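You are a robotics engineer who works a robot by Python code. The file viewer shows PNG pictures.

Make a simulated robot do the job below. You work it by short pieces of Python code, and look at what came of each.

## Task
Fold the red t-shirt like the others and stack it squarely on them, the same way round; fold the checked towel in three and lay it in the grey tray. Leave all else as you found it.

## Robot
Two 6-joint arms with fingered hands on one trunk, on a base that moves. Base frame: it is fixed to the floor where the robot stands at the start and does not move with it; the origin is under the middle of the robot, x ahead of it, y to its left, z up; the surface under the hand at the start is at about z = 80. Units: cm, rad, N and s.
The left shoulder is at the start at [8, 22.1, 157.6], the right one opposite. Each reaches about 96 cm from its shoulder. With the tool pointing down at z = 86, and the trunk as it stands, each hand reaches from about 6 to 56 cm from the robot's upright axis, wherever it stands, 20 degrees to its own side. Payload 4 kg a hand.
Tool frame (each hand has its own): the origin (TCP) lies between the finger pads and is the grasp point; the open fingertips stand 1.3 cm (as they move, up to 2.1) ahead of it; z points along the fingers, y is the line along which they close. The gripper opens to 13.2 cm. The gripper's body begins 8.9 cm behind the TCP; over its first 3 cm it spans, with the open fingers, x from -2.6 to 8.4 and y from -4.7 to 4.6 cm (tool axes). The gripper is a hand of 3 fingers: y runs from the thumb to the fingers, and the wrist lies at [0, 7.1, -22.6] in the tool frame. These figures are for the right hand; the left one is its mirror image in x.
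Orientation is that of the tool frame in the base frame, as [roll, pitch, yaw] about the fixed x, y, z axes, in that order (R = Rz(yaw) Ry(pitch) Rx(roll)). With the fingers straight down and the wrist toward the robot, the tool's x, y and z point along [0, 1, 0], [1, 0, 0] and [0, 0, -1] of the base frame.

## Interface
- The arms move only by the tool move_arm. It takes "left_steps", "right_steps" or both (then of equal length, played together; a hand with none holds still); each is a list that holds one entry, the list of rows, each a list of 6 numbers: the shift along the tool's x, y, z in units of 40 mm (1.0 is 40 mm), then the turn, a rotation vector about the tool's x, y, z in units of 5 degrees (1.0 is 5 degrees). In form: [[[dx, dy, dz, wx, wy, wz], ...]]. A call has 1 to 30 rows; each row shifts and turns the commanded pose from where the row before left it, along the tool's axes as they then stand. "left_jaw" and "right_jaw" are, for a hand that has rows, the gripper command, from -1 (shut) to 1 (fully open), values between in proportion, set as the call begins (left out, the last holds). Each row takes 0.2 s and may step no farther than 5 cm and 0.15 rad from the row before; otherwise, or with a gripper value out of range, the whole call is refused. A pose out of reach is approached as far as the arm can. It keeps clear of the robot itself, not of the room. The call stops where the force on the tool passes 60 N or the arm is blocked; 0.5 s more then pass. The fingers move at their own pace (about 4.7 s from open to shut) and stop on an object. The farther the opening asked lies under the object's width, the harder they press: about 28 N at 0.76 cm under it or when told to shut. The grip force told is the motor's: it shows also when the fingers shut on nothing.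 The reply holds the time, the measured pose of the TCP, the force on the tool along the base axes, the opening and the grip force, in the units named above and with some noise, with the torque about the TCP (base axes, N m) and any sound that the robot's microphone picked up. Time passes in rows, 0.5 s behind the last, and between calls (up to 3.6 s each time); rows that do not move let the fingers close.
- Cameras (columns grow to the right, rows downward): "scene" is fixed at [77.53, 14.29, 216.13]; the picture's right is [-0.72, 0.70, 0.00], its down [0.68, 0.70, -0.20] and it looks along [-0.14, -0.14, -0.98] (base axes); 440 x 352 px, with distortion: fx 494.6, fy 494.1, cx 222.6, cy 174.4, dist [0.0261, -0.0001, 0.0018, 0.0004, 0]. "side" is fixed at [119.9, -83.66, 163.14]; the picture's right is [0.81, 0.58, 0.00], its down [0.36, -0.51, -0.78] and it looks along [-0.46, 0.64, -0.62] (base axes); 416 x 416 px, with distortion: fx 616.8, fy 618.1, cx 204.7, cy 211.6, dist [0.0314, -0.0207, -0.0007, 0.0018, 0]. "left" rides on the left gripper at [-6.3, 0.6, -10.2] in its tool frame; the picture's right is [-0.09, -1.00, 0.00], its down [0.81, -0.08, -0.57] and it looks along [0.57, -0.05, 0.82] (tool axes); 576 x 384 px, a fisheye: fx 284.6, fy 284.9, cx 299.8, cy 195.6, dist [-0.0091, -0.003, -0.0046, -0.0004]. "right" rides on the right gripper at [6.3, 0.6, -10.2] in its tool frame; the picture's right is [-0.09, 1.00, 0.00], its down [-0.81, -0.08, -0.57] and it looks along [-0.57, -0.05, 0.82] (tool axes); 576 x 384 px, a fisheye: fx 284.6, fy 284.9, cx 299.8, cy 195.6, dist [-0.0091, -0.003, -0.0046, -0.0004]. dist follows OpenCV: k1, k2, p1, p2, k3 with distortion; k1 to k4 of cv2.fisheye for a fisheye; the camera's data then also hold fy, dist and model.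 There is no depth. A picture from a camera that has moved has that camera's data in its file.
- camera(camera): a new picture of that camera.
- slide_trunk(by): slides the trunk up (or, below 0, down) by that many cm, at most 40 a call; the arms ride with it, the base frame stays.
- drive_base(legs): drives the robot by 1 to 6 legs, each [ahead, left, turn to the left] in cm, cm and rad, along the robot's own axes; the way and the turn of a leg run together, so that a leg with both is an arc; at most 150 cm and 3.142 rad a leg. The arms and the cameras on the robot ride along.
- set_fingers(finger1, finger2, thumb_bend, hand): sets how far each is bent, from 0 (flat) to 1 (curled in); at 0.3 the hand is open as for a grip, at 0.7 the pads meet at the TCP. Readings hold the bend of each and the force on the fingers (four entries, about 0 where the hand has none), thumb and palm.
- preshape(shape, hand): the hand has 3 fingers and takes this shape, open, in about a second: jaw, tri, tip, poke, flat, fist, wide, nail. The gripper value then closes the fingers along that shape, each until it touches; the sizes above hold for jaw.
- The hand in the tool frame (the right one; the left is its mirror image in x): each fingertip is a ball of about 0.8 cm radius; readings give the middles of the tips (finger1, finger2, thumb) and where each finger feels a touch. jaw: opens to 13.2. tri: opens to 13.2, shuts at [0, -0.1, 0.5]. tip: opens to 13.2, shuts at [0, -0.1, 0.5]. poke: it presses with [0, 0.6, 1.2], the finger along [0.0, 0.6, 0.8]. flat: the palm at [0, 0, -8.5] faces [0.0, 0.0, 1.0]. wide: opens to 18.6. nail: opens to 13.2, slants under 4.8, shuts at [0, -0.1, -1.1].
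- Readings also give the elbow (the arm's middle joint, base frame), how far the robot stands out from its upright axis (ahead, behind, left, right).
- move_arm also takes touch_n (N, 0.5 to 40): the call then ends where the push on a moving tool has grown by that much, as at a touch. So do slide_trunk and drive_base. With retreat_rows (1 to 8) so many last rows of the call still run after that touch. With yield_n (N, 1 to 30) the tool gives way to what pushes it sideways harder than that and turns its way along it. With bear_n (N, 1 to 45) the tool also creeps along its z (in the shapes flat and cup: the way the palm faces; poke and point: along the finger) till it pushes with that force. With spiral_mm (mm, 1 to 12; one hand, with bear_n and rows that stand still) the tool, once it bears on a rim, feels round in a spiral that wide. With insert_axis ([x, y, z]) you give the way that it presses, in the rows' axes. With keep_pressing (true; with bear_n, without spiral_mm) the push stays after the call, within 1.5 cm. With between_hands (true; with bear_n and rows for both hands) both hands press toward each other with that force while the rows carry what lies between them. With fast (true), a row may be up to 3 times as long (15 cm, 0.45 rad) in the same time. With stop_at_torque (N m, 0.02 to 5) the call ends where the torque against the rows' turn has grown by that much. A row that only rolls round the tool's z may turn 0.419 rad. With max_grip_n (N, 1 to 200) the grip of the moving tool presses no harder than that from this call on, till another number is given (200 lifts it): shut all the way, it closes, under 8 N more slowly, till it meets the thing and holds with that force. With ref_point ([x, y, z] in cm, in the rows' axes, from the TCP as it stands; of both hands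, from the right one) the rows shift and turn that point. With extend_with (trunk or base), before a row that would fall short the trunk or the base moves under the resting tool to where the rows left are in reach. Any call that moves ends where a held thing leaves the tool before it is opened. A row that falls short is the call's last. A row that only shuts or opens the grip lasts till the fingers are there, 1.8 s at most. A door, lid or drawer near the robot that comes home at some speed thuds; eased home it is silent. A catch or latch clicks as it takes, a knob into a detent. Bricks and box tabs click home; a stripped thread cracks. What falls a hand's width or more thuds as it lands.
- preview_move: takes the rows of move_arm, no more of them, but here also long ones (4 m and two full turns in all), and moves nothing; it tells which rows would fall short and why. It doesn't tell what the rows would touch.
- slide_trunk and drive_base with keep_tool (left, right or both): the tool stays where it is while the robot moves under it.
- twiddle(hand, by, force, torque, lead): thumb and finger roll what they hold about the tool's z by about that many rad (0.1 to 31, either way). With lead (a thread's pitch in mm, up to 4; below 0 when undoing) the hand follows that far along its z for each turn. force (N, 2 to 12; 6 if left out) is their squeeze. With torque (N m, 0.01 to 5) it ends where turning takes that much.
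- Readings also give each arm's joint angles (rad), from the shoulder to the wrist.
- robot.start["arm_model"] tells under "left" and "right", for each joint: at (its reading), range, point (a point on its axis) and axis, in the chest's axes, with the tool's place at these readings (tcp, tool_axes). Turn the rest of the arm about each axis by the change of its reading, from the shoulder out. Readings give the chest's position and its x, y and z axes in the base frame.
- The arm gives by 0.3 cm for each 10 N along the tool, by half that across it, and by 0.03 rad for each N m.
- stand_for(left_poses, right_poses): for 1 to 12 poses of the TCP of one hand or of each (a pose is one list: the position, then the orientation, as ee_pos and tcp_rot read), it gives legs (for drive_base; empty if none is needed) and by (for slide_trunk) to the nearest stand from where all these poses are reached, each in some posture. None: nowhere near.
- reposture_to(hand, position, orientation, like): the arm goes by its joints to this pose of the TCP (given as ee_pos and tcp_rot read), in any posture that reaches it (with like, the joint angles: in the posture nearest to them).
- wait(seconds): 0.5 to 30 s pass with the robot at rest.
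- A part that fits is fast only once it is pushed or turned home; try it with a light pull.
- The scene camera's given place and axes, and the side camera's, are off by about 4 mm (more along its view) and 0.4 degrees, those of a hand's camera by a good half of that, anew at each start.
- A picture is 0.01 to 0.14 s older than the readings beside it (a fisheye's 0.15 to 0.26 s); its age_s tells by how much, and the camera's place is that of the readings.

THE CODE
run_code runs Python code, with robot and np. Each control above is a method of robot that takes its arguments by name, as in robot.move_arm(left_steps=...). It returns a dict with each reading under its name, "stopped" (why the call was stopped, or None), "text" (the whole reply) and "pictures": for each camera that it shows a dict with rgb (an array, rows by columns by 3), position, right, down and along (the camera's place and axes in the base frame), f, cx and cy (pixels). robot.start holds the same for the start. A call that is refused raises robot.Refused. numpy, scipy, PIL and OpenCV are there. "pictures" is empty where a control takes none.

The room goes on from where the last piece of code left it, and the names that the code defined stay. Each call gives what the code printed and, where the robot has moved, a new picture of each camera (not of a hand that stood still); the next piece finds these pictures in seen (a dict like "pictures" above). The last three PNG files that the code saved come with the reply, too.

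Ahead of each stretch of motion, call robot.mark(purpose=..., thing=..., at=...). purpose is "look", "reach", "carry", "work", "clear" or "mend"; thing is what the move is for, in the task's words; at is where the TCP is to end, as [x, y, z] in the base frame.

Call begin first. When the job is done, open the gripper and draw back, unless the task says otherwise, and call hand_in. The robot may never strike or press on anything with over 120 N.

Request:
begin()

```text
The code runs in /workdir/runs/start0.
time_s: 0.0
left_ee_pos: [58.49, 38.12, 95.2]
left_tcp_rot: [-3.14, 0.0, 1.572]
left_wrist_force: [0.0, 0.0, 0.0]
left_moment: [0.0, 0.0, 0.0]
left_width: 13.2
left_finger_force: 0.0
left_shape: jaw
left_bend: [0.3, 0.3, 0.3]
left_finger forces: [0.0, 0.0, 0.1, 0.0, 0.0, 0.0]
left_fingertips: [[-1.22, 7.34, 0.44], [1.2, 7.44, 0.56], [-0.01, -7.45, 0.33]]
left_joint angles: [0.272, 0.745, 0.0, 0.499, -0.183, -1.916, -0.272]
left_elbow: [35.2, 29.7, 132.6]
right_ee_pos: [61.15, -24.0, 97.19]
right_tcp_rot: [-3.142, 0.0, 1.571]
right_wrist_force: [0.0, 0.0, 0.0]
right_moment: [0.0, 0.0, 0.0]
right_width: 13.2
right_finger_force: 0.0
right_shape: jaw
right_bend: [0.3, 0.3, 0.3]
right_finger forces: [0.0, 0.1, 0.0, 0.1, 0.0, 0.0]
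right_fingertips: [[1.23, 7.37, 0.5], [-1.16, 7.34, 0.47], [-0.06, -7.51, 0.46]]
right_joint angles: [0.033, 0.717, 0.0, 0.611, -0.023, -2.025, -0.037]
right_elbow: [35.5, -23.0, 131.9]
trunk travel left (down, up): [-82.8, 1.2]
robot x, y, heading: [-0.01, -0.13, -0.001]
stands out: [74.0, 29.0, 43.0, 29.0]
chest position: [0.57, 0.06, 157.59]
chest axes: [[1.0, 0.0, -0.0036], [0.0, 1.0, -0.0004], [0.0036, 0.0004, 1.0]]
at 0 s; pictures: scene, right, left, side
```

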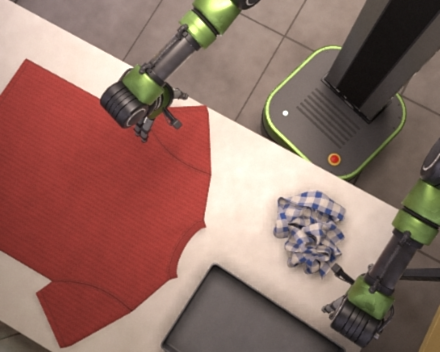

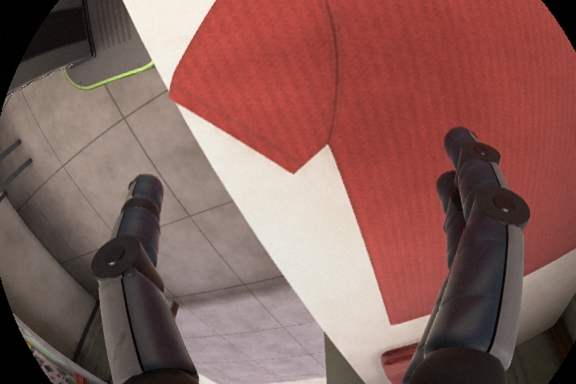

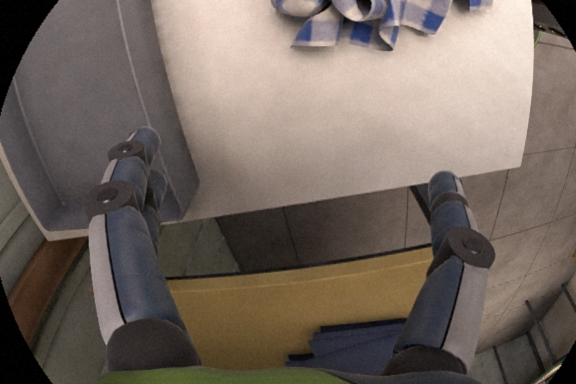

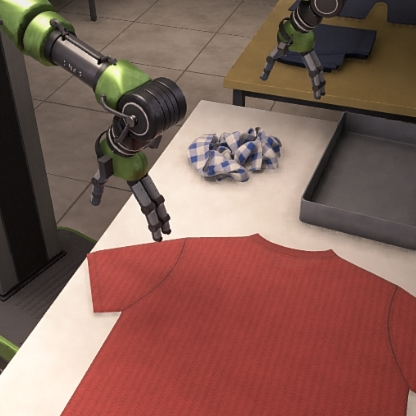

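```python
import numpy as np, cv2, os
from PIL import Image
print(robot.start.keys())
for k,v in robot.start['pictures'].items():
    print(k,{a:(b if a!='rgb' else b.shape) for a,b in v.items()})
print(robot.start['arm_model'])
def save(img,name,s=3):
    Image.fromarray(img).resize((int(img.shape[1]*s),int(img.shape[0]*s)),Image.BICUBIC).save(name)
P=robot.start['pictures']
save(P['scene']['rgb'],'a.png');save(P['side']['rgb'],'b.png');save(P['left']['rgb'],'c.png',2)
print(os.getcwd())
```

```text
dict_keys(['stopped', 'text', 'time_s', 'left_ee_pos', 'left_tcp_rot', 'left_wrist_force', 'left_moment', 'left_width', 'left_finger_force', 'left_shape', 'left_bend', 'left_finger forces', 'left_fingertips', 'left_joint angles', 'left_elbow', 'right_ee_pos', 'right_tcp_rot', 'right_wrist_force', 'right_moment', 'right_width', 'right_finger_force', 'right_shape', 'right_bend', 'right_finger forces', 'right_fingertips', 'right_joint angles', 'right_elbow', 'trunk travel left (down, up)', 'robot x, y, heading', 'stands out', 'chest position', 'chest axes', 'pictures', 'arm_model'])
scene {'position': array([ 77.53,  14.29, 216.13]), 'right': array([-0.7152,  0.6989,  0.    ]), 'down': array([ 0.6849,  0.7009, -0.1993]), 'along': array([-0.1393, -0.1425, -0.9799]), 'f': 494.6, 'cx': 222.6, 'cy': 174.4, 'fy': 494.1, 'dist': array([ 0.0261, -0.0001,  0.0018,  0.0004,  0.    ]), 'model': 'radial', 'age_s': 0.094, 'rgb': (352, 440, 3)}
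right {'position': array([ 61.73, -17.65, 107.39]), 'right': array([ 9.956e-01, -9.330e-02, -7.000e-04]), 'down': array([-0.076 , -0.8148,  0.5748]), 'along': array([-0.0542, -0.5723, -0.8183]), 'f': 284.6, 'cx': 299.8, 'cy': 195.6, 'fy': 284.9, 'dist': array([-0.0091, -0.003 , -0.0046, -0.0004]), 'model': 'fisheye', 'age_s': 0.206, 'rgb': (384, 576, 3)}
left {'position': array([ 59.16,  31.79, 105.38]), 'right': array([-0.9956, -0.0938,  0.0019]), 'down': array([-0.0757,  0.8147,  0.5749]), 'along': array([-0.0555,  0.5723, -0.8182]), 'f': 284.6, 'cx': 299.8, 'cy': 195.6, 'fy': 284.9, 'dist': array([-0.0091, -0.003 , -0.0046, -0.0004]), 'model': 'fisheye', 'age_s': 0.249, 'rgb': (384, 576, 3)}
side {'position': array([119.9 , -83.66, 163.14]), 'right': array([0.8129, 0.5824, 0.    ]), 'down': array([ 0.3625, -0.5059, -0.7827]), 'along': array([-0.4559,  0.6363, -0.6224]), 'f': 616.8, 'cx': 204.7, 'cy': 211.6, 'fy': 618.1, 'dist': array([ 0.0314, -0.0207, -0.0007,  0.0018,  0.    ]), 'model': 'radial', 'age_s': 0.081, 'rgb': (416, 416, 3)}
{'left': {'at': [0.27314, 0.74473, 0.0, 0.49882, -0.18343, -1.91637, -0.27297], 'range': [[-1.8675, 1.8675], [-1.15192, 2.16421], [0.0, 0.0], [0.03491, 2.56563], [-2.86234, 2.86234], [-2.00713, 2.00713], [-3.00197, 3.00197]], 'point': [[7.39, 22.02, 10.41], [7.43, 22.02, 0.05], [14.8, 24.08, -8.19], [34.68, 29.64, -24.85], [43.51, 32.11, -31.93], [64.74, 38.05, -39.32], [60.27, 38.04, -44.71]], 'axis': [[-0.0036, -0.0004, 1.0], [0.2697, -0.9629, 0.0006], [0.0, 0.0, 0.0], [0.2697, -0.9629, 0.0006], [-0.913, -0.2555, 0.3179], [0.2094, -0.9625, -0.1724], [0.6387, 0.0011, 0.7695]], 'slides': [False, False, False, False, False, False, False], 'tcp': [57.8, 38.04, -61.92], 'tool_axes': [[-0.002, 1.0, 0.0002], [1.0, 0.002, 0.0054], [0.0054, 0.0003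, -1.0]]}, 'right': {'at': [0.03299, 0.7182, 0.0, 0.61104, -0.02321, -2.02406, -0.03613], 'range': [[-1.8675, 1.8675], [-1.15192, 2.16421], [0.0, 0.0], [0.03491, 2.56563], [-2.86234, 2.86234], [-2.00713, 2.00713], [-3.00197, 3.00197]], 'point': [[7.39, -22.15, 10.39], [7.43, -22.15, 0.03], [14.86, -22.39, -8.41], [35.04, -23.04, -25.61], [44.77, -23.36, -31.88], [67.36, -24.1, -37.36], [62.9, -24.1, -42.75]], 'axis': [[0.0036, 0.0004, -1.0], [-0.033, -0.9995, -0.0005], [0.0, 0.0, 0.0], [-0.033, -0.9995, -0.0005], [0.9713, -0.0319, -0.2357], [-0.0275, -0.9994, 0.022], [-0.6377, 0.0006, -0.7703]], 'slides': [False, False, False, False, False, False, False], 'tcp': [60.44, -24.08, -59.97], 'tool_axes': [[-0.0003, 1.0, 0.001], [1.0, 0.0003, 0.0066], [0.0066, 0.001, -1.0]]}}
/workdir/runs/start0
at 0 s; pictures: a.png, b.png, c.png
```

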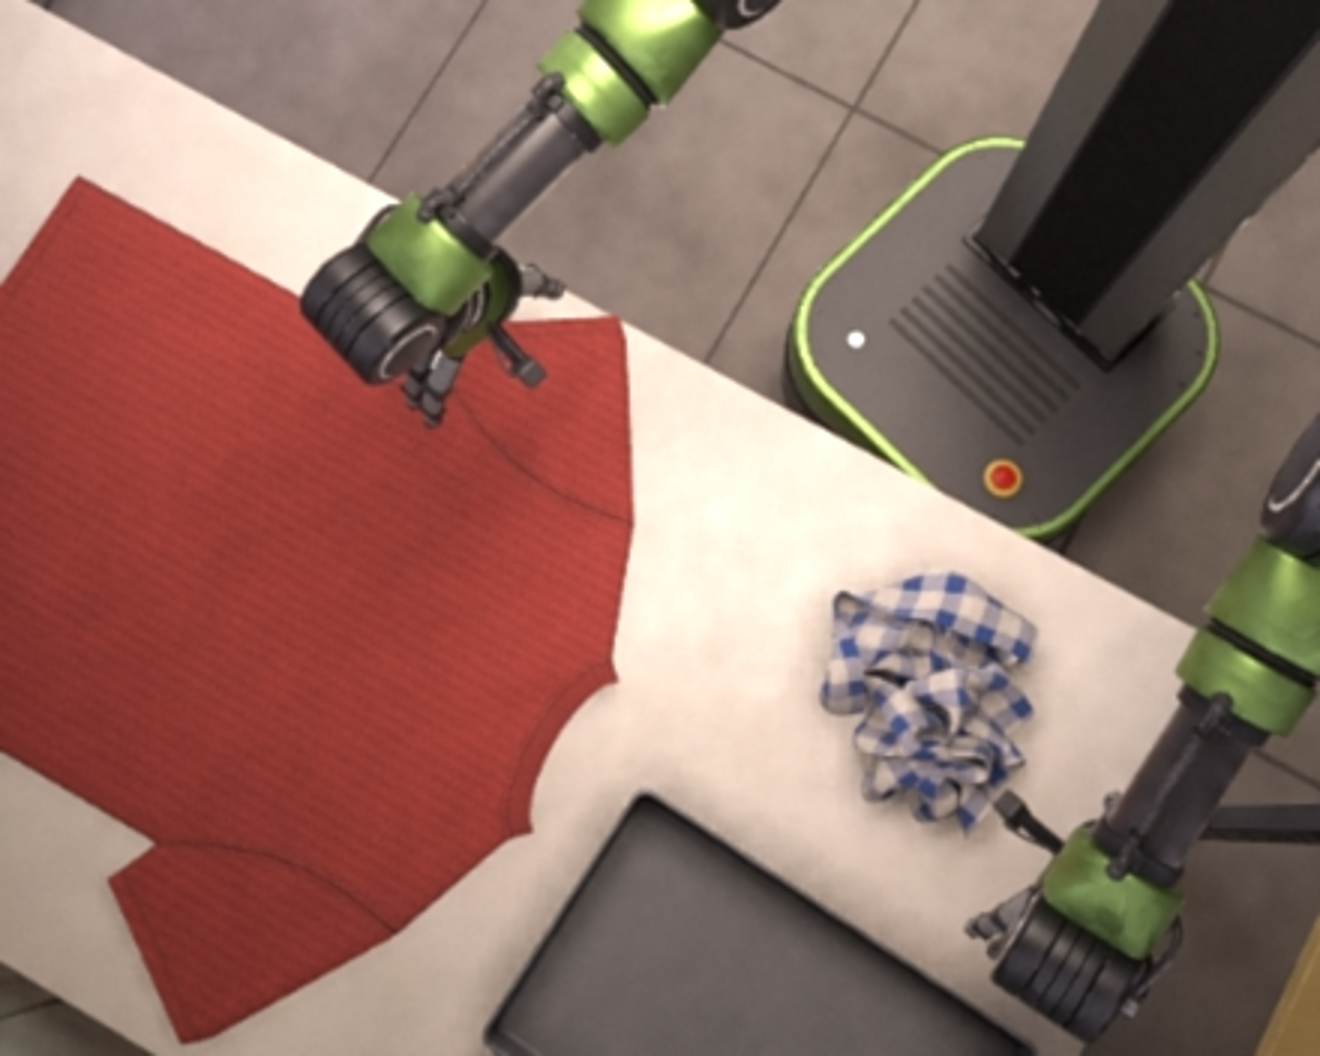

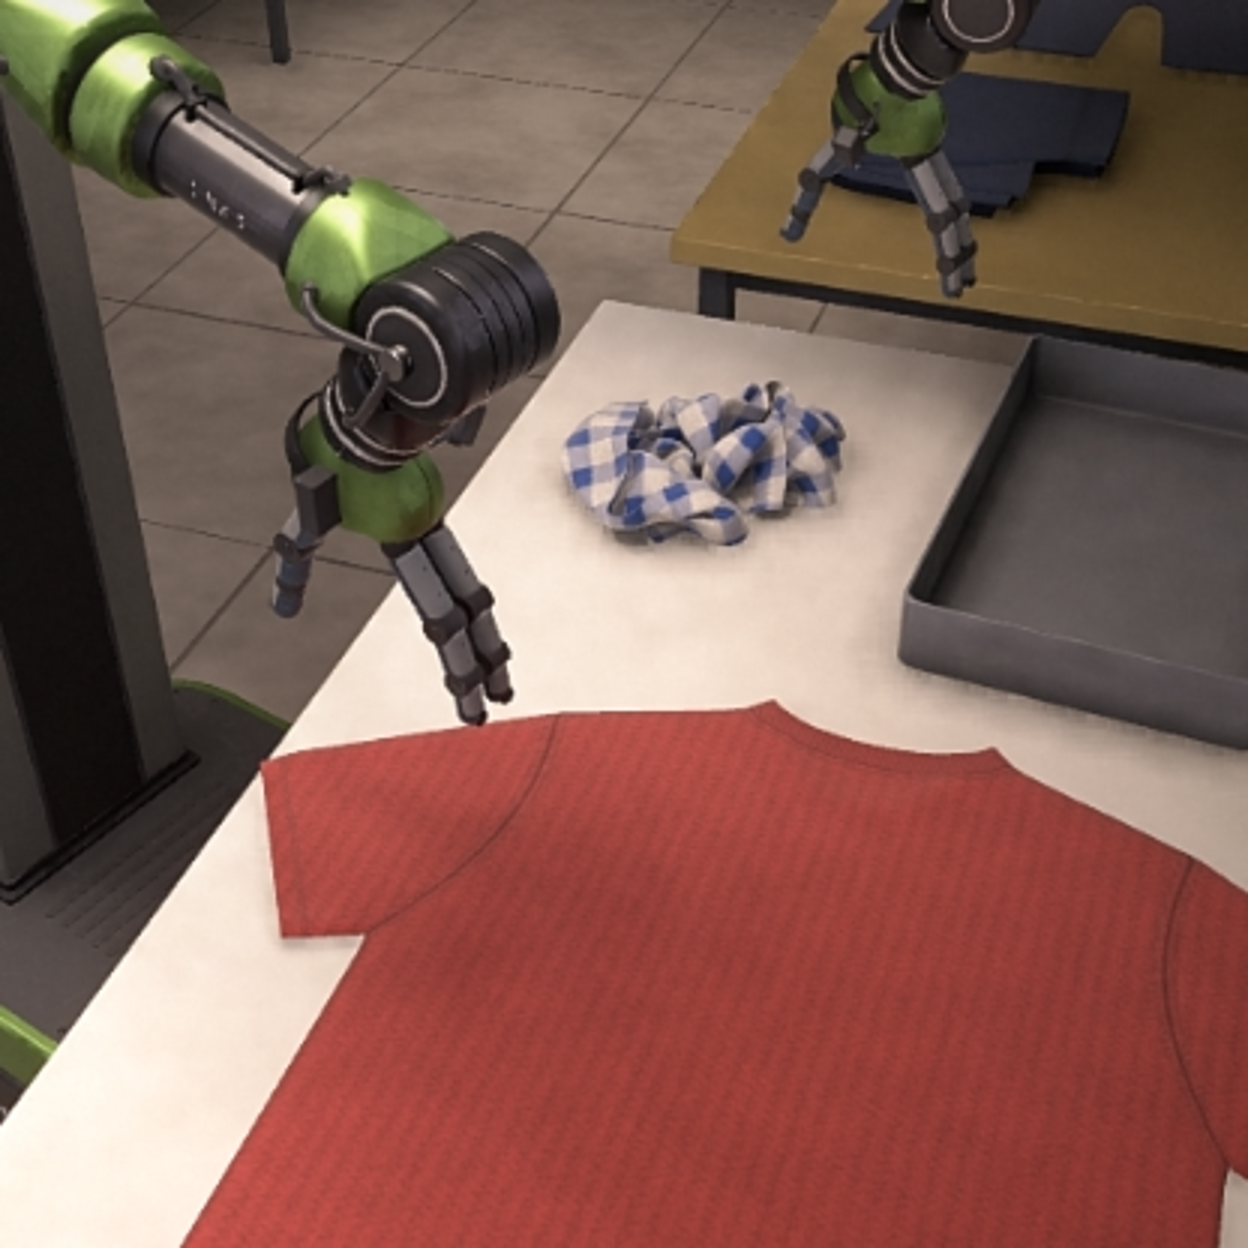

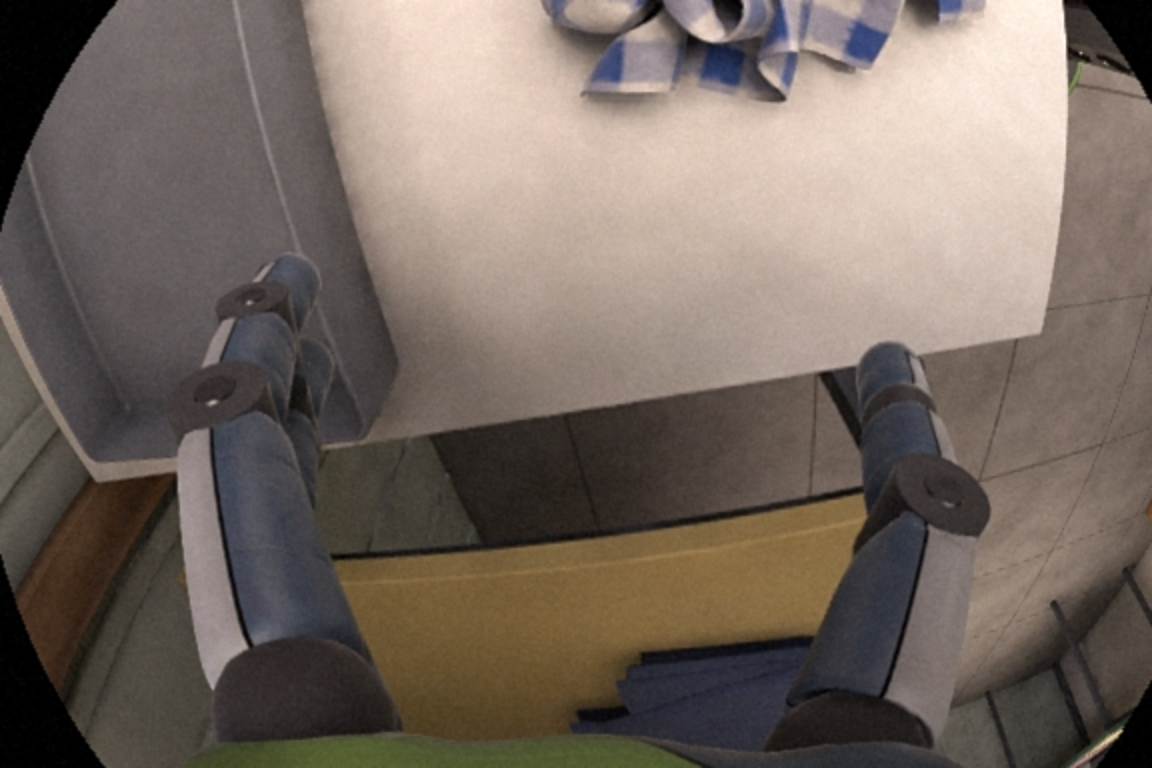

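```python
def proj(c,X):
    X=np.asarray(X,float); sh=X.shape[:-1]; X=X.reshape(-1,3)-c['position']
    x=X@c['right'];y=X@c['down'];z=X@c['along']
    d=c['dist']
    if c['model']=='fisheye':
        r=np.hypot(x,y)+1e-9; th=np.arctan2(r,z)
        t=th*(1+d[0]*th**2+d[1]*th**4+d[2]*th**6+d[3]*th**8)
        u=c['f']*t*x/r+c['cx']; v=c['fy']*t*y/r+c['cy']
        bad=th>1.35
    else:
        a=x/z;b=y/z;r2=a*a+b*b;k=1+d[0]*r2+d[1]*r2**2+d[4]*r2**3
        u=c['f']*(a*k+2*d[2]*a*b+d[3]*(r2+2*a*a))+c['cx']; v=c['fy']*(b*k+d[2]*(r2+2*b*b)+2*d[3]*a*b)+c['cy']
        bad=(z<=0)|(r2>1.0)
    u[bad]=-1e4;v[bad]=-1e4
    return np.stack([u,v],-1).reshape(sh+(2,))
def ray(c,u,v):
    K=np.array([[c['f'],0,c['cx']],[0,c['fy'],c['cy']],[0,0,1]])
    p=np.array([[[u,v]]],float)
    if c['model']=='fisheye':
        x=(u-c['cx'])/c['f'];y=(v-c['cy'])/c['fy'];t=np.hypot(x,y)+1e-12;th=t;d=c['dist']
        for i in range(30): th=t/(1+d[0]*th**2+d[1]*th**4+d[2]*th**6+d[3]*th**8)
        q=np.array([np.sin(th)*x/t,np.sin(th)*y/t,np.cos(th)])
    else:
        a,b=cv2.undistortPoints(p,K,np.array(c['dist']))[0,0]; q=np.array([a,b,1])
    r=q[0]*c['right']+q[1]*c['down']+q[2]*c['along']; return r/np.linalg.norm(r)
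def onz(c,u,v,z=80):
    r=ray(c,u,v); return c['position']+r*(z-c['position'][2])/r[2]
def tri(*obs):
    A=np.zeros((3,3));b=np.zeros(3)
    for c,u,v in obs:
        r=ray(c,u,v);M=np.eye(3)-np.outer(r,r);A+=M;b+=M@c['position']
    X=np.linalg.solve(A,b)
    res=[np.linalg.norm(np.cross(ray(c,u,v),X-c['position'])) for c,u,v in obs]
    return X.round(2),np.round(res,2)
def ortho(c,x0,x1,y0,y1,z=80,s=6,grid=10,name=None,gain=1):
    # picture: up = +x, left = +y
    xs=x1-(np.arange(int((x1-x0)*s))+.5)/s; ys=y1-(np.arange(int((y1-y0)*s))+.5)/s
    X,Y=np.meshgrid(xs,ys,indexing='ij')
    uv=proj(c,np.stack([X,Y,np.full_like(X,z)],-1)).astype(np.float32)
    im=cv2.remap(c['rgb'],uv[...,0],uv[...,1],cv2.INTER_CUBIC)
    if gain!=1: im=np.clip(im.astype(float)*gain,0,255).astype(np.uint8)
    if grid:
        o=im.copy()
        for x in range(int(np.ceil(x0/grid)*grid),int(x1)+1,grid):
            r=int((x1-x)*s); cv2.line(o,(0,r),(im.shape[1],r),(0,255,255),1)
        for y in range(int(np.ceil(y0/grid)*grid),int(y1)+1,grid):
            q=int((y1-y)*s); cv2.line(o,(q,0),(q,im.shape[0]),(0,255,255),1)
        im=cv2.addWeighted(o,.3,im,.7,0)
        for x in range(int(np.ceil(x0/grid)*grid),int(x1)+1,grid):
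            cv2.putText(im,str(x),(2,int((x1-x)*s)-2),0,.45,(0,255,0),1)
        for y in range(int(np.ceil(y0/grid)*grid),int(y1)+1,grid):
            cv2.putText(im,str(y),(int((y1-y)*s)+2,12),0,.45,(0,255,0),1)
    if name: Image.fromarray(im).save(name)
    return im
ortho(P['scene'],20,140,-90,90,name='a.png',s=7)
ortho(P['side'],20,140,-90,140,name='b.png',s=6)
ortho(P['right'],20,160,-160,20,name='c.png',s=6)
print(tri((P['scene'],621/3-.33,317/3-.33),(P['side'],262/3-.33,765/3-.33)))
print(tri((P['scene'],618/3-.33,682/3-.33),(P['side'],774/3-.33,700/3-.33)))
print(tri((P['scene'],532/3-.33,832/3-.33),(P['side'],995/3-.33,747/3-.33)))
print(tri((P['scene'],645/3-.33,793/3-.33),(P['side'],908/3-.33,595/3-.33)))
```

```text
(array([ 47.35, -23.27,  79.61]), array([0.25, 0.25]))
(array([71.96,  1.87, 80.03]), array([0.15, 0.15]))
(array([86.69,  6.12, 80.27]), array([0.07, 0.07]))
(array([77.03, 10.85, 85.79]), array([0., 0.]))
at 0 s; pictures: a.png, b.png, c.png
```

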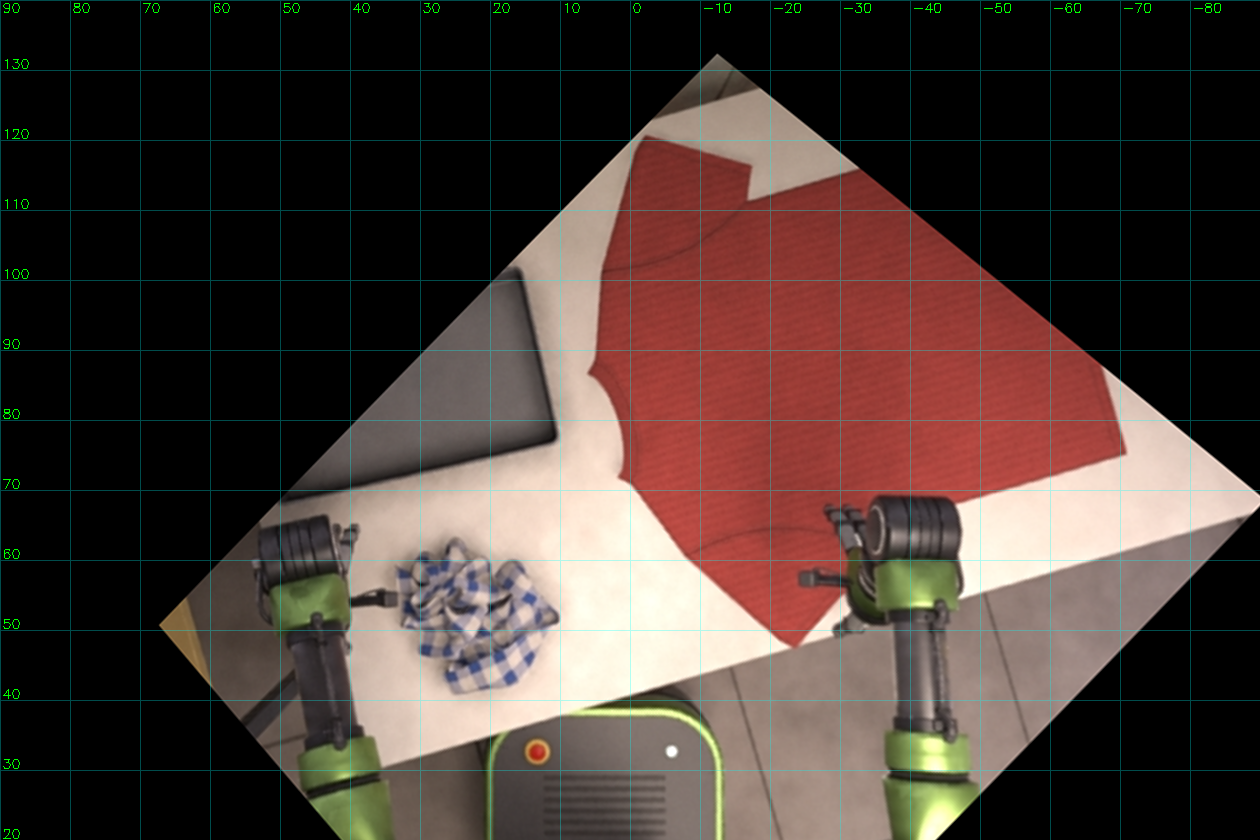

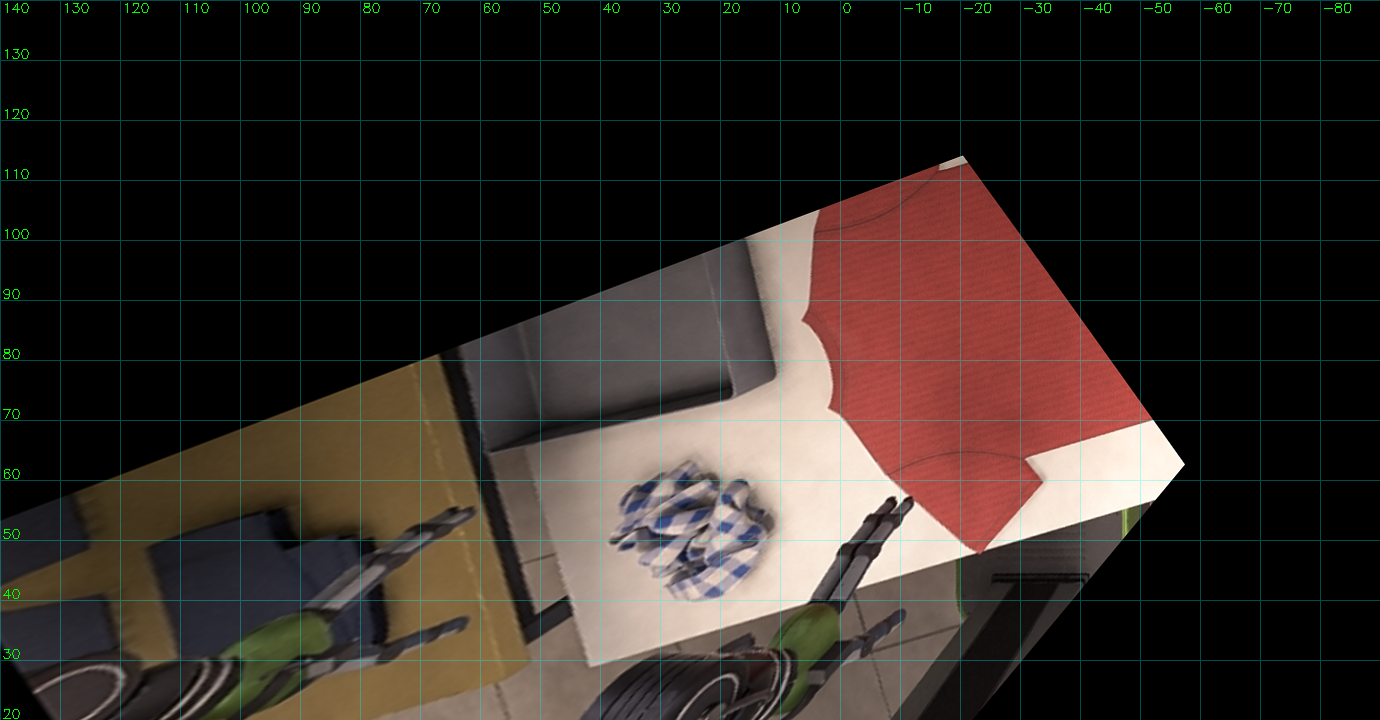

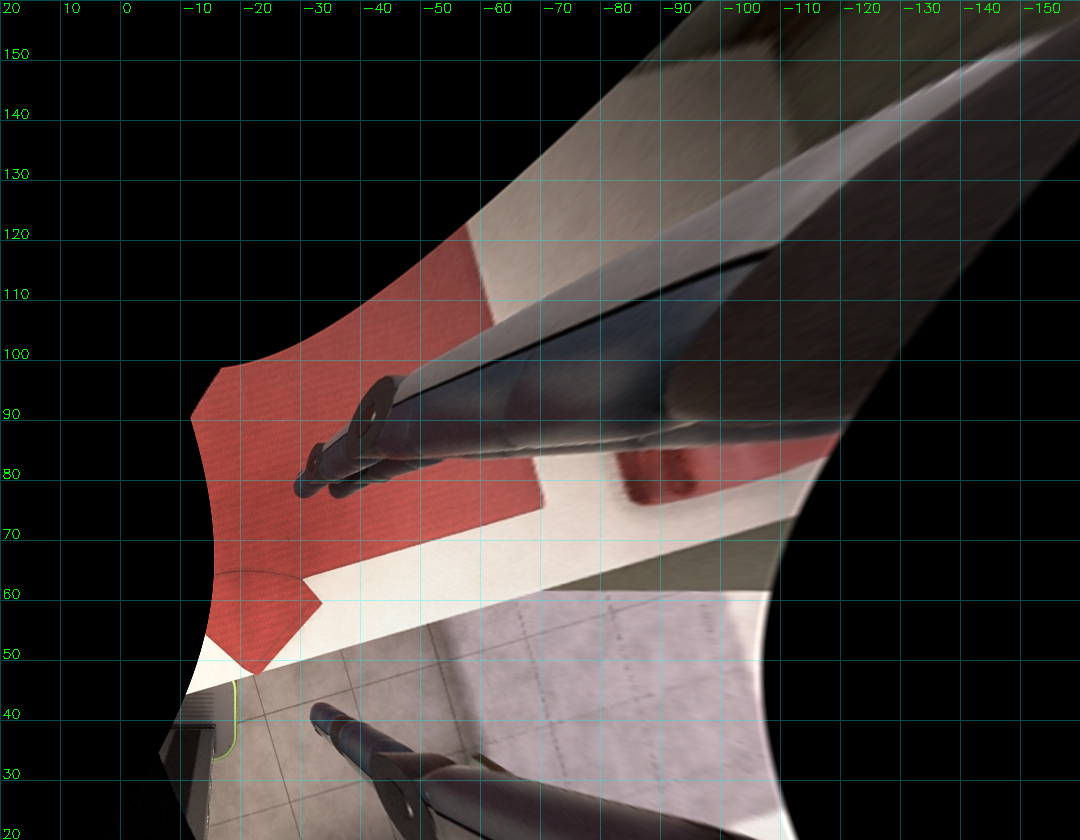

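```python
im=P['right']['rgb']
save(im,'a.png',2.3)
save(im[280:384,340:576],'b.png',6)
save(P['side']['rgb'][0:120,220:416],'c.png',6)
```

```text
at 0 s; pictures: a.png, b.png, c.png
```

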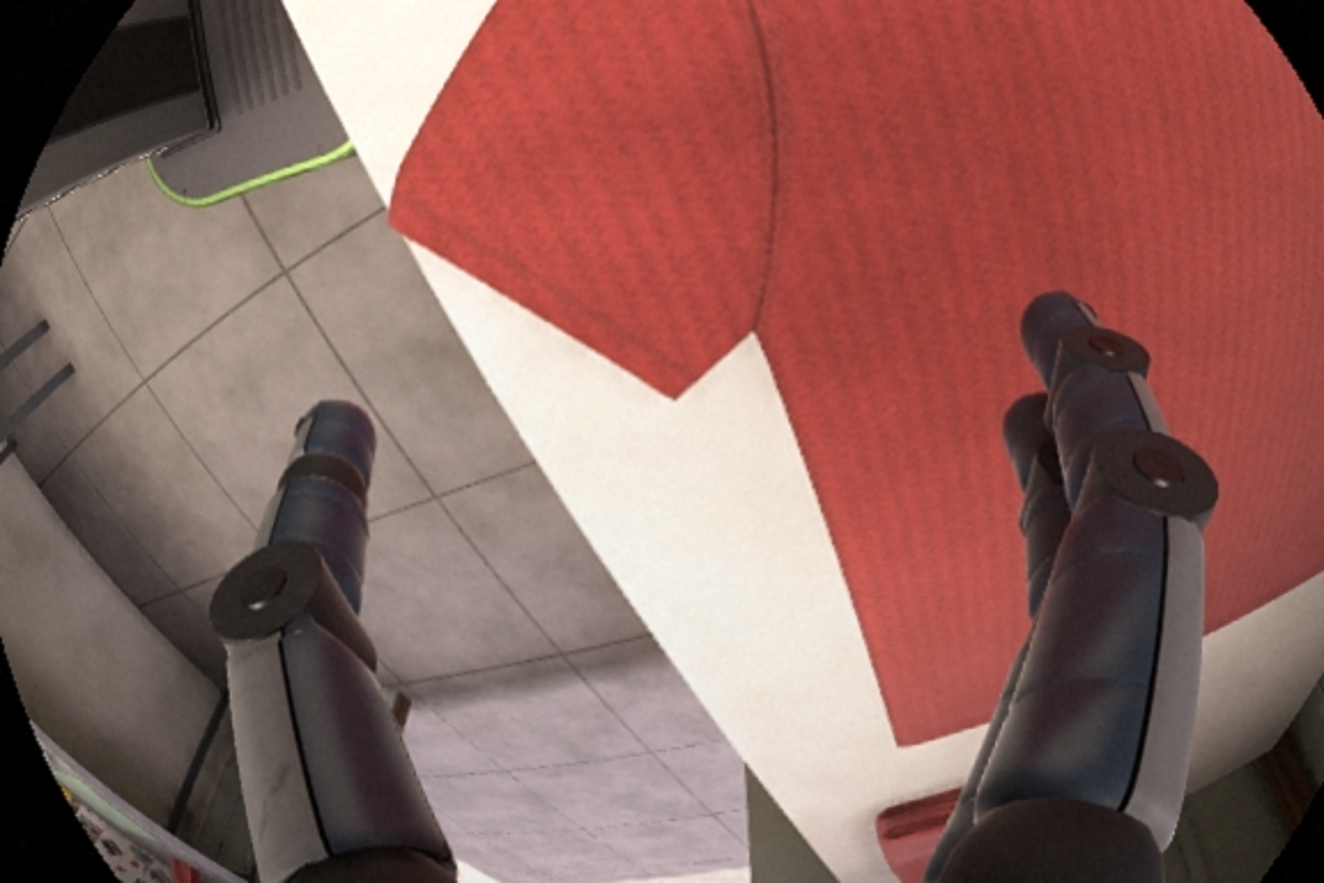

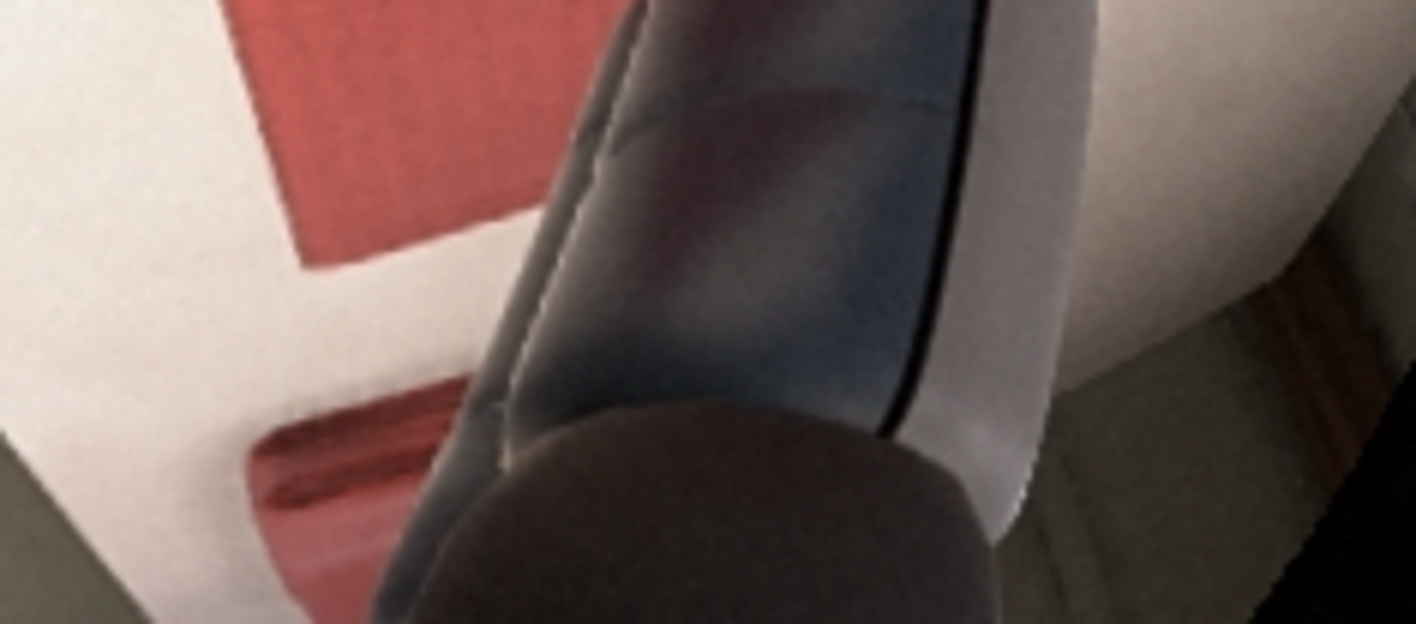

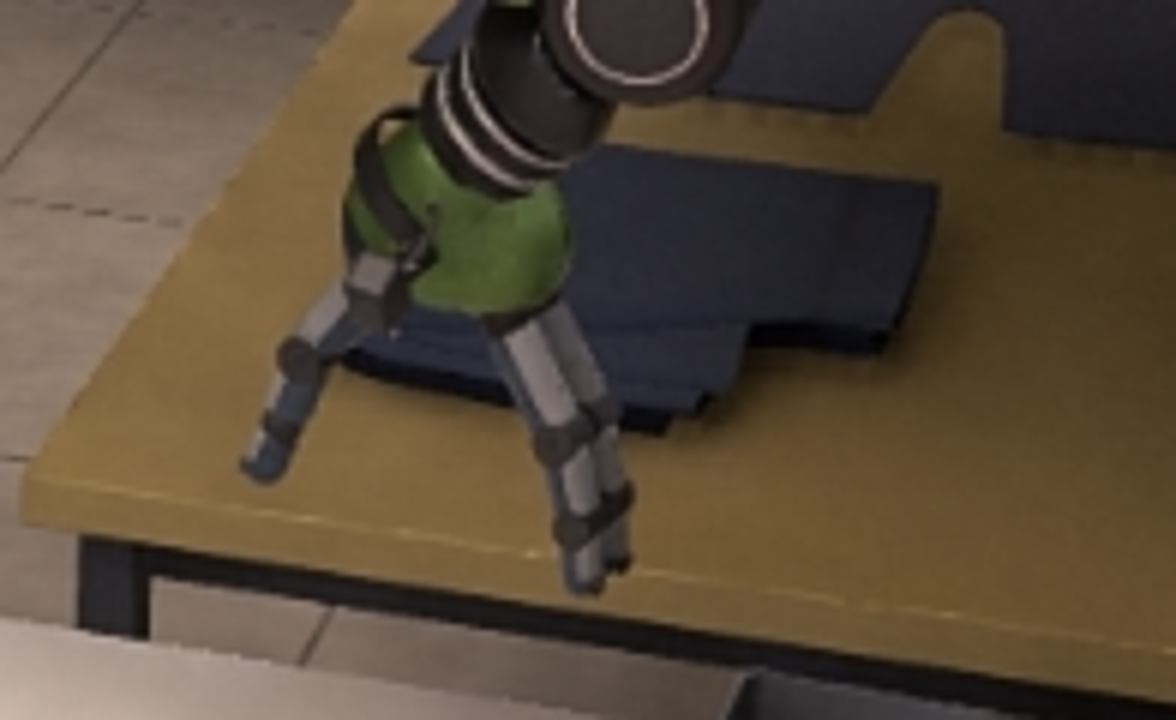

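```python
from scipy.spatial.transform import Rotation as Rot, Slerp
from scipy.optimize import least_squares
AM=robot.start['arm_model']
IDX=[0,1,3,4,5,6]
def rodr(a,t):
    K=np.array([[0,-a[2],a[1]],[a[2],0,-a[0]],[-a[1],a[0],0]]); return np.eye(3)+np.sin(t)*K+(1-np.cos(t))*K@K
MD={}
for h in AM:
    m=AM[h]; ax=np.array(m['axis']); ax[IDX]/=np.linalg.norm(ax[IDX],axis=1)[:,None]
    U,_,V=np.linalg.svd(np.array(m['tool_axes']).T)
    MD[h]=dict(at=np.array(m['at']),ax=ax,pt=np.array(m['point']),tcp=np.array(m['tcp']),R=U@V,lo=np.array(m['range'])[IDX,0],hi=np.array(m['range'])[IDX,1])
def fk(h,q6,full=False):
    m=MD[h];R=np.eye(3);t=np.zeros(3);pts=[];axs=[]
    for k,i in enumerate(IDX):
        pts.append(R@m['pt'][i]+t);axs.append(R@m['ax'][i])
        r=rodr(m['ax'][i],q6[k]-m['at'][i]); t=t+R@(m['pt'][i]-r@m['pt'][i]); R=R@r
    p=R@m['tcp']+t
    return (p,R@m['R'],np.array(pts),np.array(axs)) if full else (p,R@m['R'])
def ik(h,p,R,q0=None,it=60):
    m=MD[h]; q=(m['at'][IDX] if q0 is None else np.array(q0)).copy()
    for i in range(it):
        pp,RR,pts,axs=fk(h,q,True)
        e=np.r_[p-pp,20*Rot.from_matrix(R@RR.T).as_rotvec()]
        if np.linalg.norm(e)<.02: break
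        J=np.vstack([np.cross(axs,pp-pts).T,20*axs.T])
        free=np.ones(6,bool)
        for _ in range(3):
            Jf=J*free
            dq=np.linalg.solve(Jf.T@Jf+2.0*np.eye(6),Jf.T@e)
            bl=((q<=m['lo']+1e-6)&(dq<0))|((q>=m['hi']-1e-6)&(dq>0))
            if not (bl&free).any(): break
            free&=~bl
        dq*=min(1,.3/(np.abs(dq).max()+1e-9))
        q=np.clip(q+dq,m['lo'],m['hi'])
    return q,np.linalg.norm(e)
R0=np.array([[0,1,0],[1,0,0],[0,0,-1.]]).T
def Rz(a): return rodr([0,0,1],np.radians(a))
def Ry(a): return rodr([0,1,0],np.radians(a))
def Rx(a): return rodr([1,0,0],np.radians(a))
# table edge fit from scene picture
e=np.array([onz(P['scene'],u/3-.33,v/3-.33) for u,v in [(35,2),(370,182),(710,362),(1060,553),(1195,627)]]+[onz(P['side'],u/3-.33,v/3-.33) for u,v in [(605,300),(2,1127)]])
print(e.round(1)); k=np.polyfit(e[:,1],e[:,0],1); print(k,np.degrees(np.arctan(-k[0])))
# reach: tool down, tilt forward by t, for chest heights
for H in [157,145,135,125,115]:
    s=''
    for tilt in [0,15,30,45]:
        ok=[x for x in range(20,110,3) if ik('right',np.array([x,-22,81-H]),Ry(-tilt)@R0)[1]<.1]
        s+=f' tilt{tilt}: {ok[:1]}-{ok[-1:]}'
    print(H,s)
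```

```text
[[ 66.2 -88.2  80. ]
 [ 55.2 -50.5  80. ]
 [ 44.3 -14.1  80. ]
 [ 34.   21.9  80. ]
 [ 30.3  35.2  80. ]
 [ 29.   41.6  80. ]
 [ 56.8 -52.6  80. ]]
[-0.29158924 40.66720226] 16.25611641033585
157  tilt0: [20]-[47] tilt15: [20]-[56] tilt30: [20]-[59] tilt45: [20]-[65]
145  tilt0: [59]-[59] tilt15: [20]-[65] tilt30: [20]-[71] tilt45: [20]-[74]
135  tilt0: [65]-[65] tilt15: [68]-[71] tilt30: [20]-[77] tilt45: [20]-[80]
125  tilt0: []-[] tilt15: []-[] tilt30: [74]-[80] tilt45: [35]-[86]
115  tilt0: []-[] tilt15: []-[] tilt30: [83]-[83] tilt45: [77]-[89]
at 0 s; pictures: none, as the robot has not moved
```

```python
ortho(P['right'],-120,120,-250,60,z=0,s=4,grid=20,name='a.png',gain=1.3)
ortho(P['scene'],-60,80,-90,90,z=20,s=6,grid=10,name='b.png',gain=1.3)
# base corner / column
print(tri((P['scene'],966/3-.33,238/3-.33),(P['right'],213/2.3-.3,127/2.3-.3)))
print(tri((P['scene'],966/3-.33,238/3-.33),(P['side'],8/3-.33,900/3-.33)))
print(tri((P['scene'],1110/3-.33,367/3-.33),(P['side'],198/3-.33,760/3-.33)))
save(np.clip(P['side']['rgb'][:,:150].astype(float)*2.2,0,255).astype(np.uint8),'c.png',2.5)
```

```text
(array([ -4.34, -12.51,  29.26]), array([0.66, 0.66]))
(array([ -6.29, -13.55,  25.31]), array([0.2, 0.2]))
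(array([-6.52, 12.66, 24.99]), array([0.51, 0.51]))
at 0 s; pictures: a.png, b.png, c.png
```

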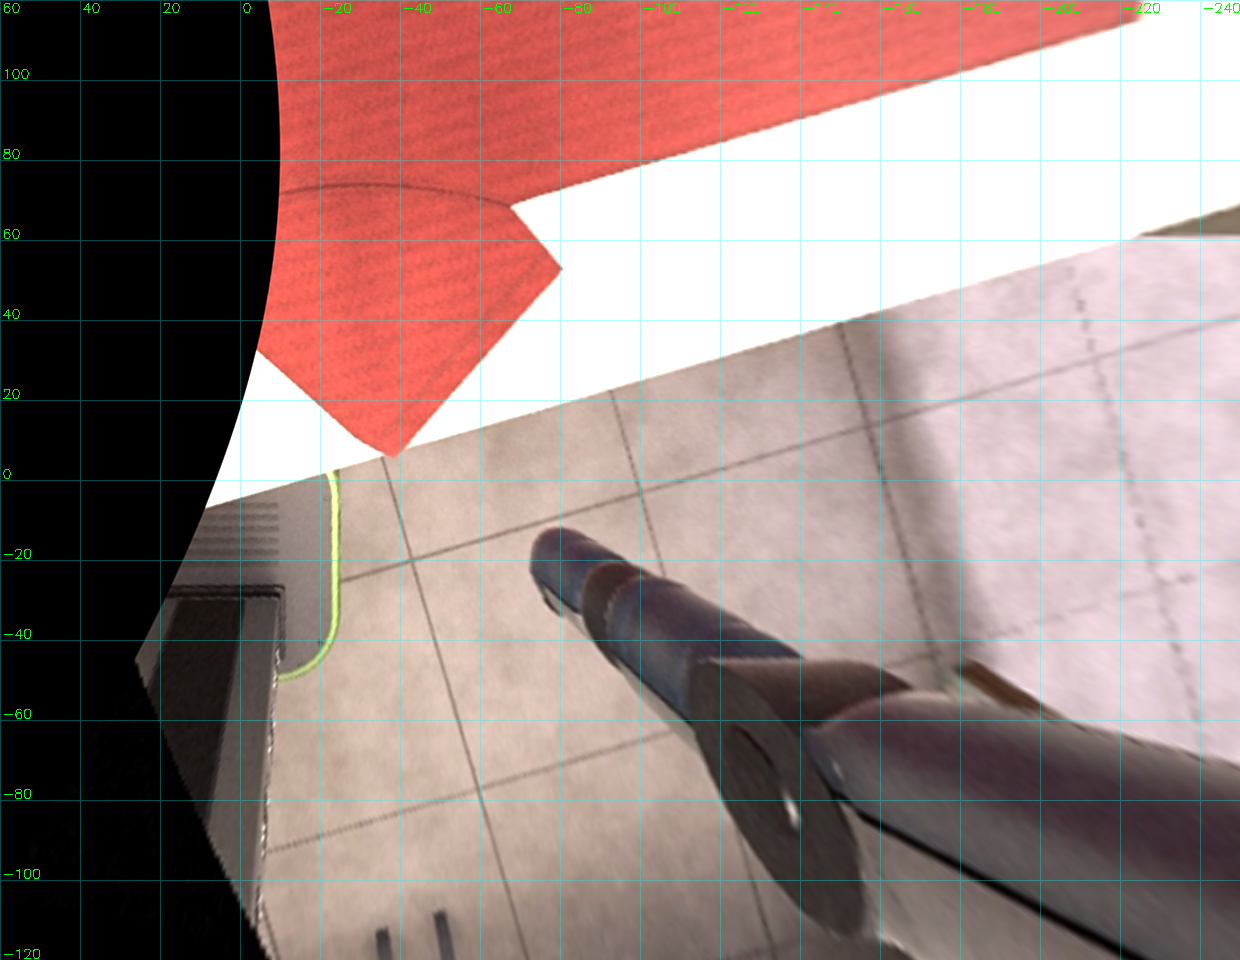

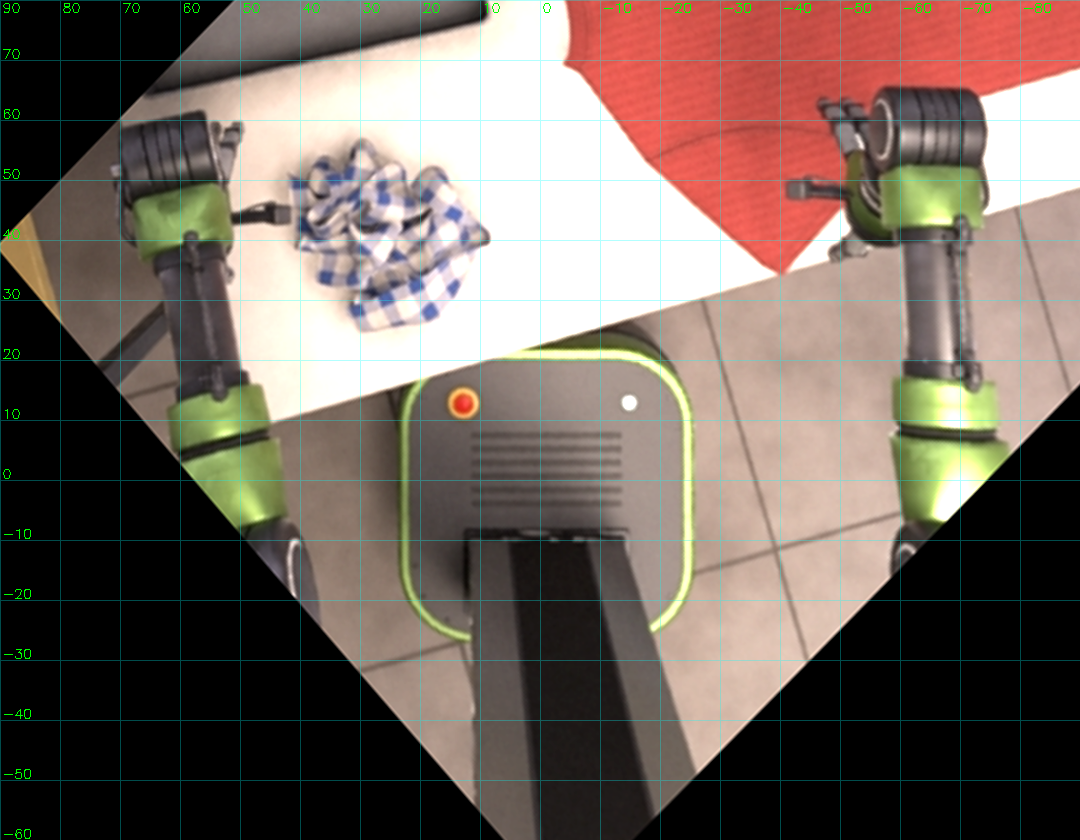

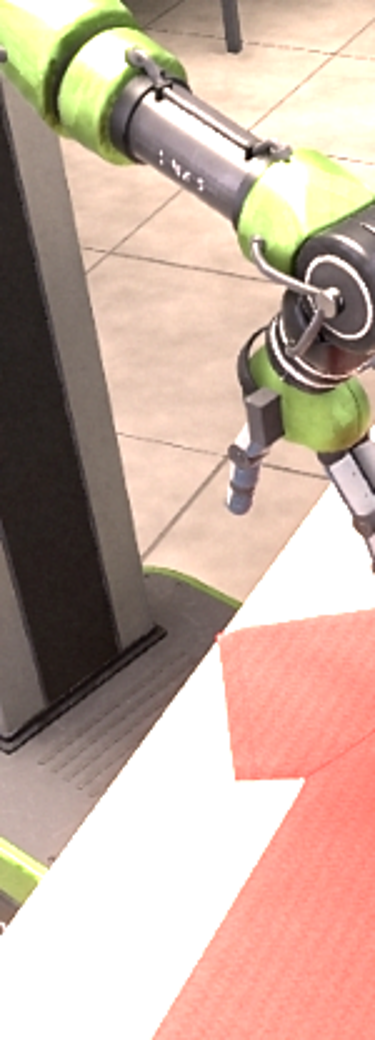

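```python
def ikm(h,p,R):
    best=None
    for q0 in [MD[h]['at'][IDX],[0,.8,1,1.2,-1.4,1.2],[0,.8,1,-1.2,-1.4,-1.2],[0,.8,1,0.6,-1,2.4],[0,.8,1,-0.6,-1,-2.4]]:
        q,e=ik(h,p,R,q0,40)
        if e<.1: return q,e
        if best is None or e<best[1]: best=(q,e)
    return best
def rng(l):
    if not l: return '-'
    o=[];s=l[0]
    for a,b in zip(l,l[1:]+[None]):
        if b is None or b-a>4: o.append(f'{s}-{a}'); s=b
    return ','.join(o)
for H in [157,147,137,127]:
    s=''
    for yaw in [-135,-90,-45,0,45,90,135]:
        ok=[x for x in range(20,92,4) if ikm('right',np.array([x,-28,81-H]),Rz(yaw)@R0)[1]<.1]
        s+=f' yaw{yaw}: {rng(ok)} |'
    print(H,s)
```

```text
157  yaw-135: 20-56 | yaw-90: 20-52 | yaw-45: 20-48 | yaw0: 20-48 | yaw45: 20-48 | yaw90: 20-52 | yaw135: 20-60 |
147  yaw-135: 20-68 | yaw-90: 20-60 | yaw-45: 52-56 | yaw0: 56-56 | yaw45: 20-60 | yaw90: 20-64 | yaw135: 20-68 |
137  yaw-135: 20-72 | yaw-90: 40-68 | yaw-45: 64-64 | yaw0: 64-64 | yaw45: 64-64 | yaw90: 20-68 | yaw135: 20-76 |
127  yaw-135: 24-76 | yaw-90: 60-72 | yaw-45: - | yaw0: 68-68 | yaw45: - | yaw90: 24-72 | yaw135: 28-80 |
at 0 s; pictures: none, as the robot has not moved
```

```python
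TH=np.radians(16.26); TW=rodr([0,0,1],TH)   # table frame (u ahead, v left) -> base
def T(c):
    c=dict(c)
    for k in ['position','right','down','along']: c[k]=TW.T@np.array(c[k])
    return c
def B(p): return [float(a) for a in (TW@np.array(p,float)).round(1)]
S=robot.start
LOG=[]
def upd(r):
    global S
    S={**S,**{k:v for k,v in r.items() if k!='pictures'}}; LOG.append(r); return r
def pose(h):
    return TW.T@np.array(S[h+'_ee_pos']), TW.T@Rot.from_euler('xyz',S[h+'_tcp_rot']).as_matrix()
def stand():
    x,y,a=S['robot x, y, heading']; p=TW.T@np.array([x,y,0]); return p[0],p[1],a-TH
def leg_to(u,v,a=0,frm=None):
    u0,v0,a0=frm or stand(); da=a-a0
    d=rodr([0,0,1],-(a0+da/2))@np.array([u-u0,v-v0,0]); k=np.sinc(da/2/np.pi)
    return [float(d[0]/k),float(d[1]/k),float(da)]
def st():
    print('t',S['time_s'],'stopped',S['stopped'],'stand',np.round(stand(),3),'H',S['chest position'][2])
    for h in ['left','right']:
        p,R=pose(h); print(h,p.round(2),'y',R[:,1].round(2),'z',R[:,2].round(2),'F',(TW.T@np.array(S[h+'_wrist_force'])).round(1),'w',S[h+'_width'],'g',S[h+'_finger_force'],'q',np.round(np.array(S[h+'_joint angles'])[IDX],2))
def cam(n):
    r=robot.camera(camera=n); return T(r['pictures'][n])
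P0={k:T(v) for k,v in P.items()}
leg=leg_to(10,-62); print(leg)
robot.mark(purpose='reach',thing='red t-shirt',at=B([71,-86,97]))
r=upd(robot.drive_base(legs=[leg])); print(r['text']); st()
```

```text
[18.789143041477576, -60.02870932334174, 0.28479053637427804]
time_s: 3.8
left_ee_pos: [70.98, -1.5, 95.16]
left_tcp_rot: [-3.138, 0.002, 1.89]
left_wrist_force: [0.3, 0.3, -0.2]
left_moment: [-0.04, 0.06, 0.01]
left_width: 13.2
left_finger_force: 0.1
left_shape: jaw
left_bend: [0.3, 0.3, 0.3]
left_finger forces: [0.0, 0.0, 0.1, 0.1, 0.0, 0.0]
left_fingertips: [[-1.22, 7.34, 0.44], [1.2, 7.44, 0.56], [-0.01, -7.45, 0.33]]
left_joint angles: [0.274, 0.75, 0.0, 0.489, -0.183, -1.913, -0.272]
left_elbow: [51.6, -16.8, 132.7]
right_ee_pos: [92.85, -59.74, 97.22]
right_tcp_rot: [-3.14, 0.002, 1.888]
right_wrist_force: [0.0, -0.1, -0.5]
right_moment: [0.02, 0.01, -0.01]
right_width: 13.2
right_finger_force: 0.1
right_shape: jaw
right_bend: [0.3, 0.3, 0.3]
right_finger forces: [0.1, 0.0, 0.0, 0.0, 0.0, 0.0]
right_fingertips: [[1.23, 7.37, 0.5], [-1.16, 7.34, 0.47], [-0.06, -7.51, 0.46]]
right_joint angles: [0.033, 0.719, 0.0, 0.607, -0.024, -2.023, -0.037]
right_elbow: [68.3, -66.8, 131.9]
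trunk travel left (down, up): [-82.8, 1.2]
robot x, y, heading: [27.08, -56.27, 0.315]
stands out: [74.0, 29.0, 43.0, 29.0]
chest position: [27.77, -55.68, 157.59]
chest axes: [[0.9502, 0.3117, -0.0032], [-0.3117, 0.9502, -0.0017], [0.0026, 0.0026, 1.0]]
t 3.8 stopped None stand [ 1.0241e+01 -6.1602e+01  3.1000e-02] H 157.59
left [ 67.72 -21.31  95.16] y [ 1.    0.04 -0.  ] z [-0. -0. -1.] F [ 0.4  0.2 -0.2] w 13.2 g 0.1 q [ 0.27  0.75  0.49 -0.18 -1.91 -0.27]
right [ 72.41 -83.35  97.22] y [ 1.    0.03 -0.  ] z [-0. -0. -1.] F [-0.  -0.1 -0.5] w 13.2 g 0.1 q [ 0.03  0.72  0.61 -0.02 -2.02 -0.04]
at 4 s; pictures: scene, right, left, side
```

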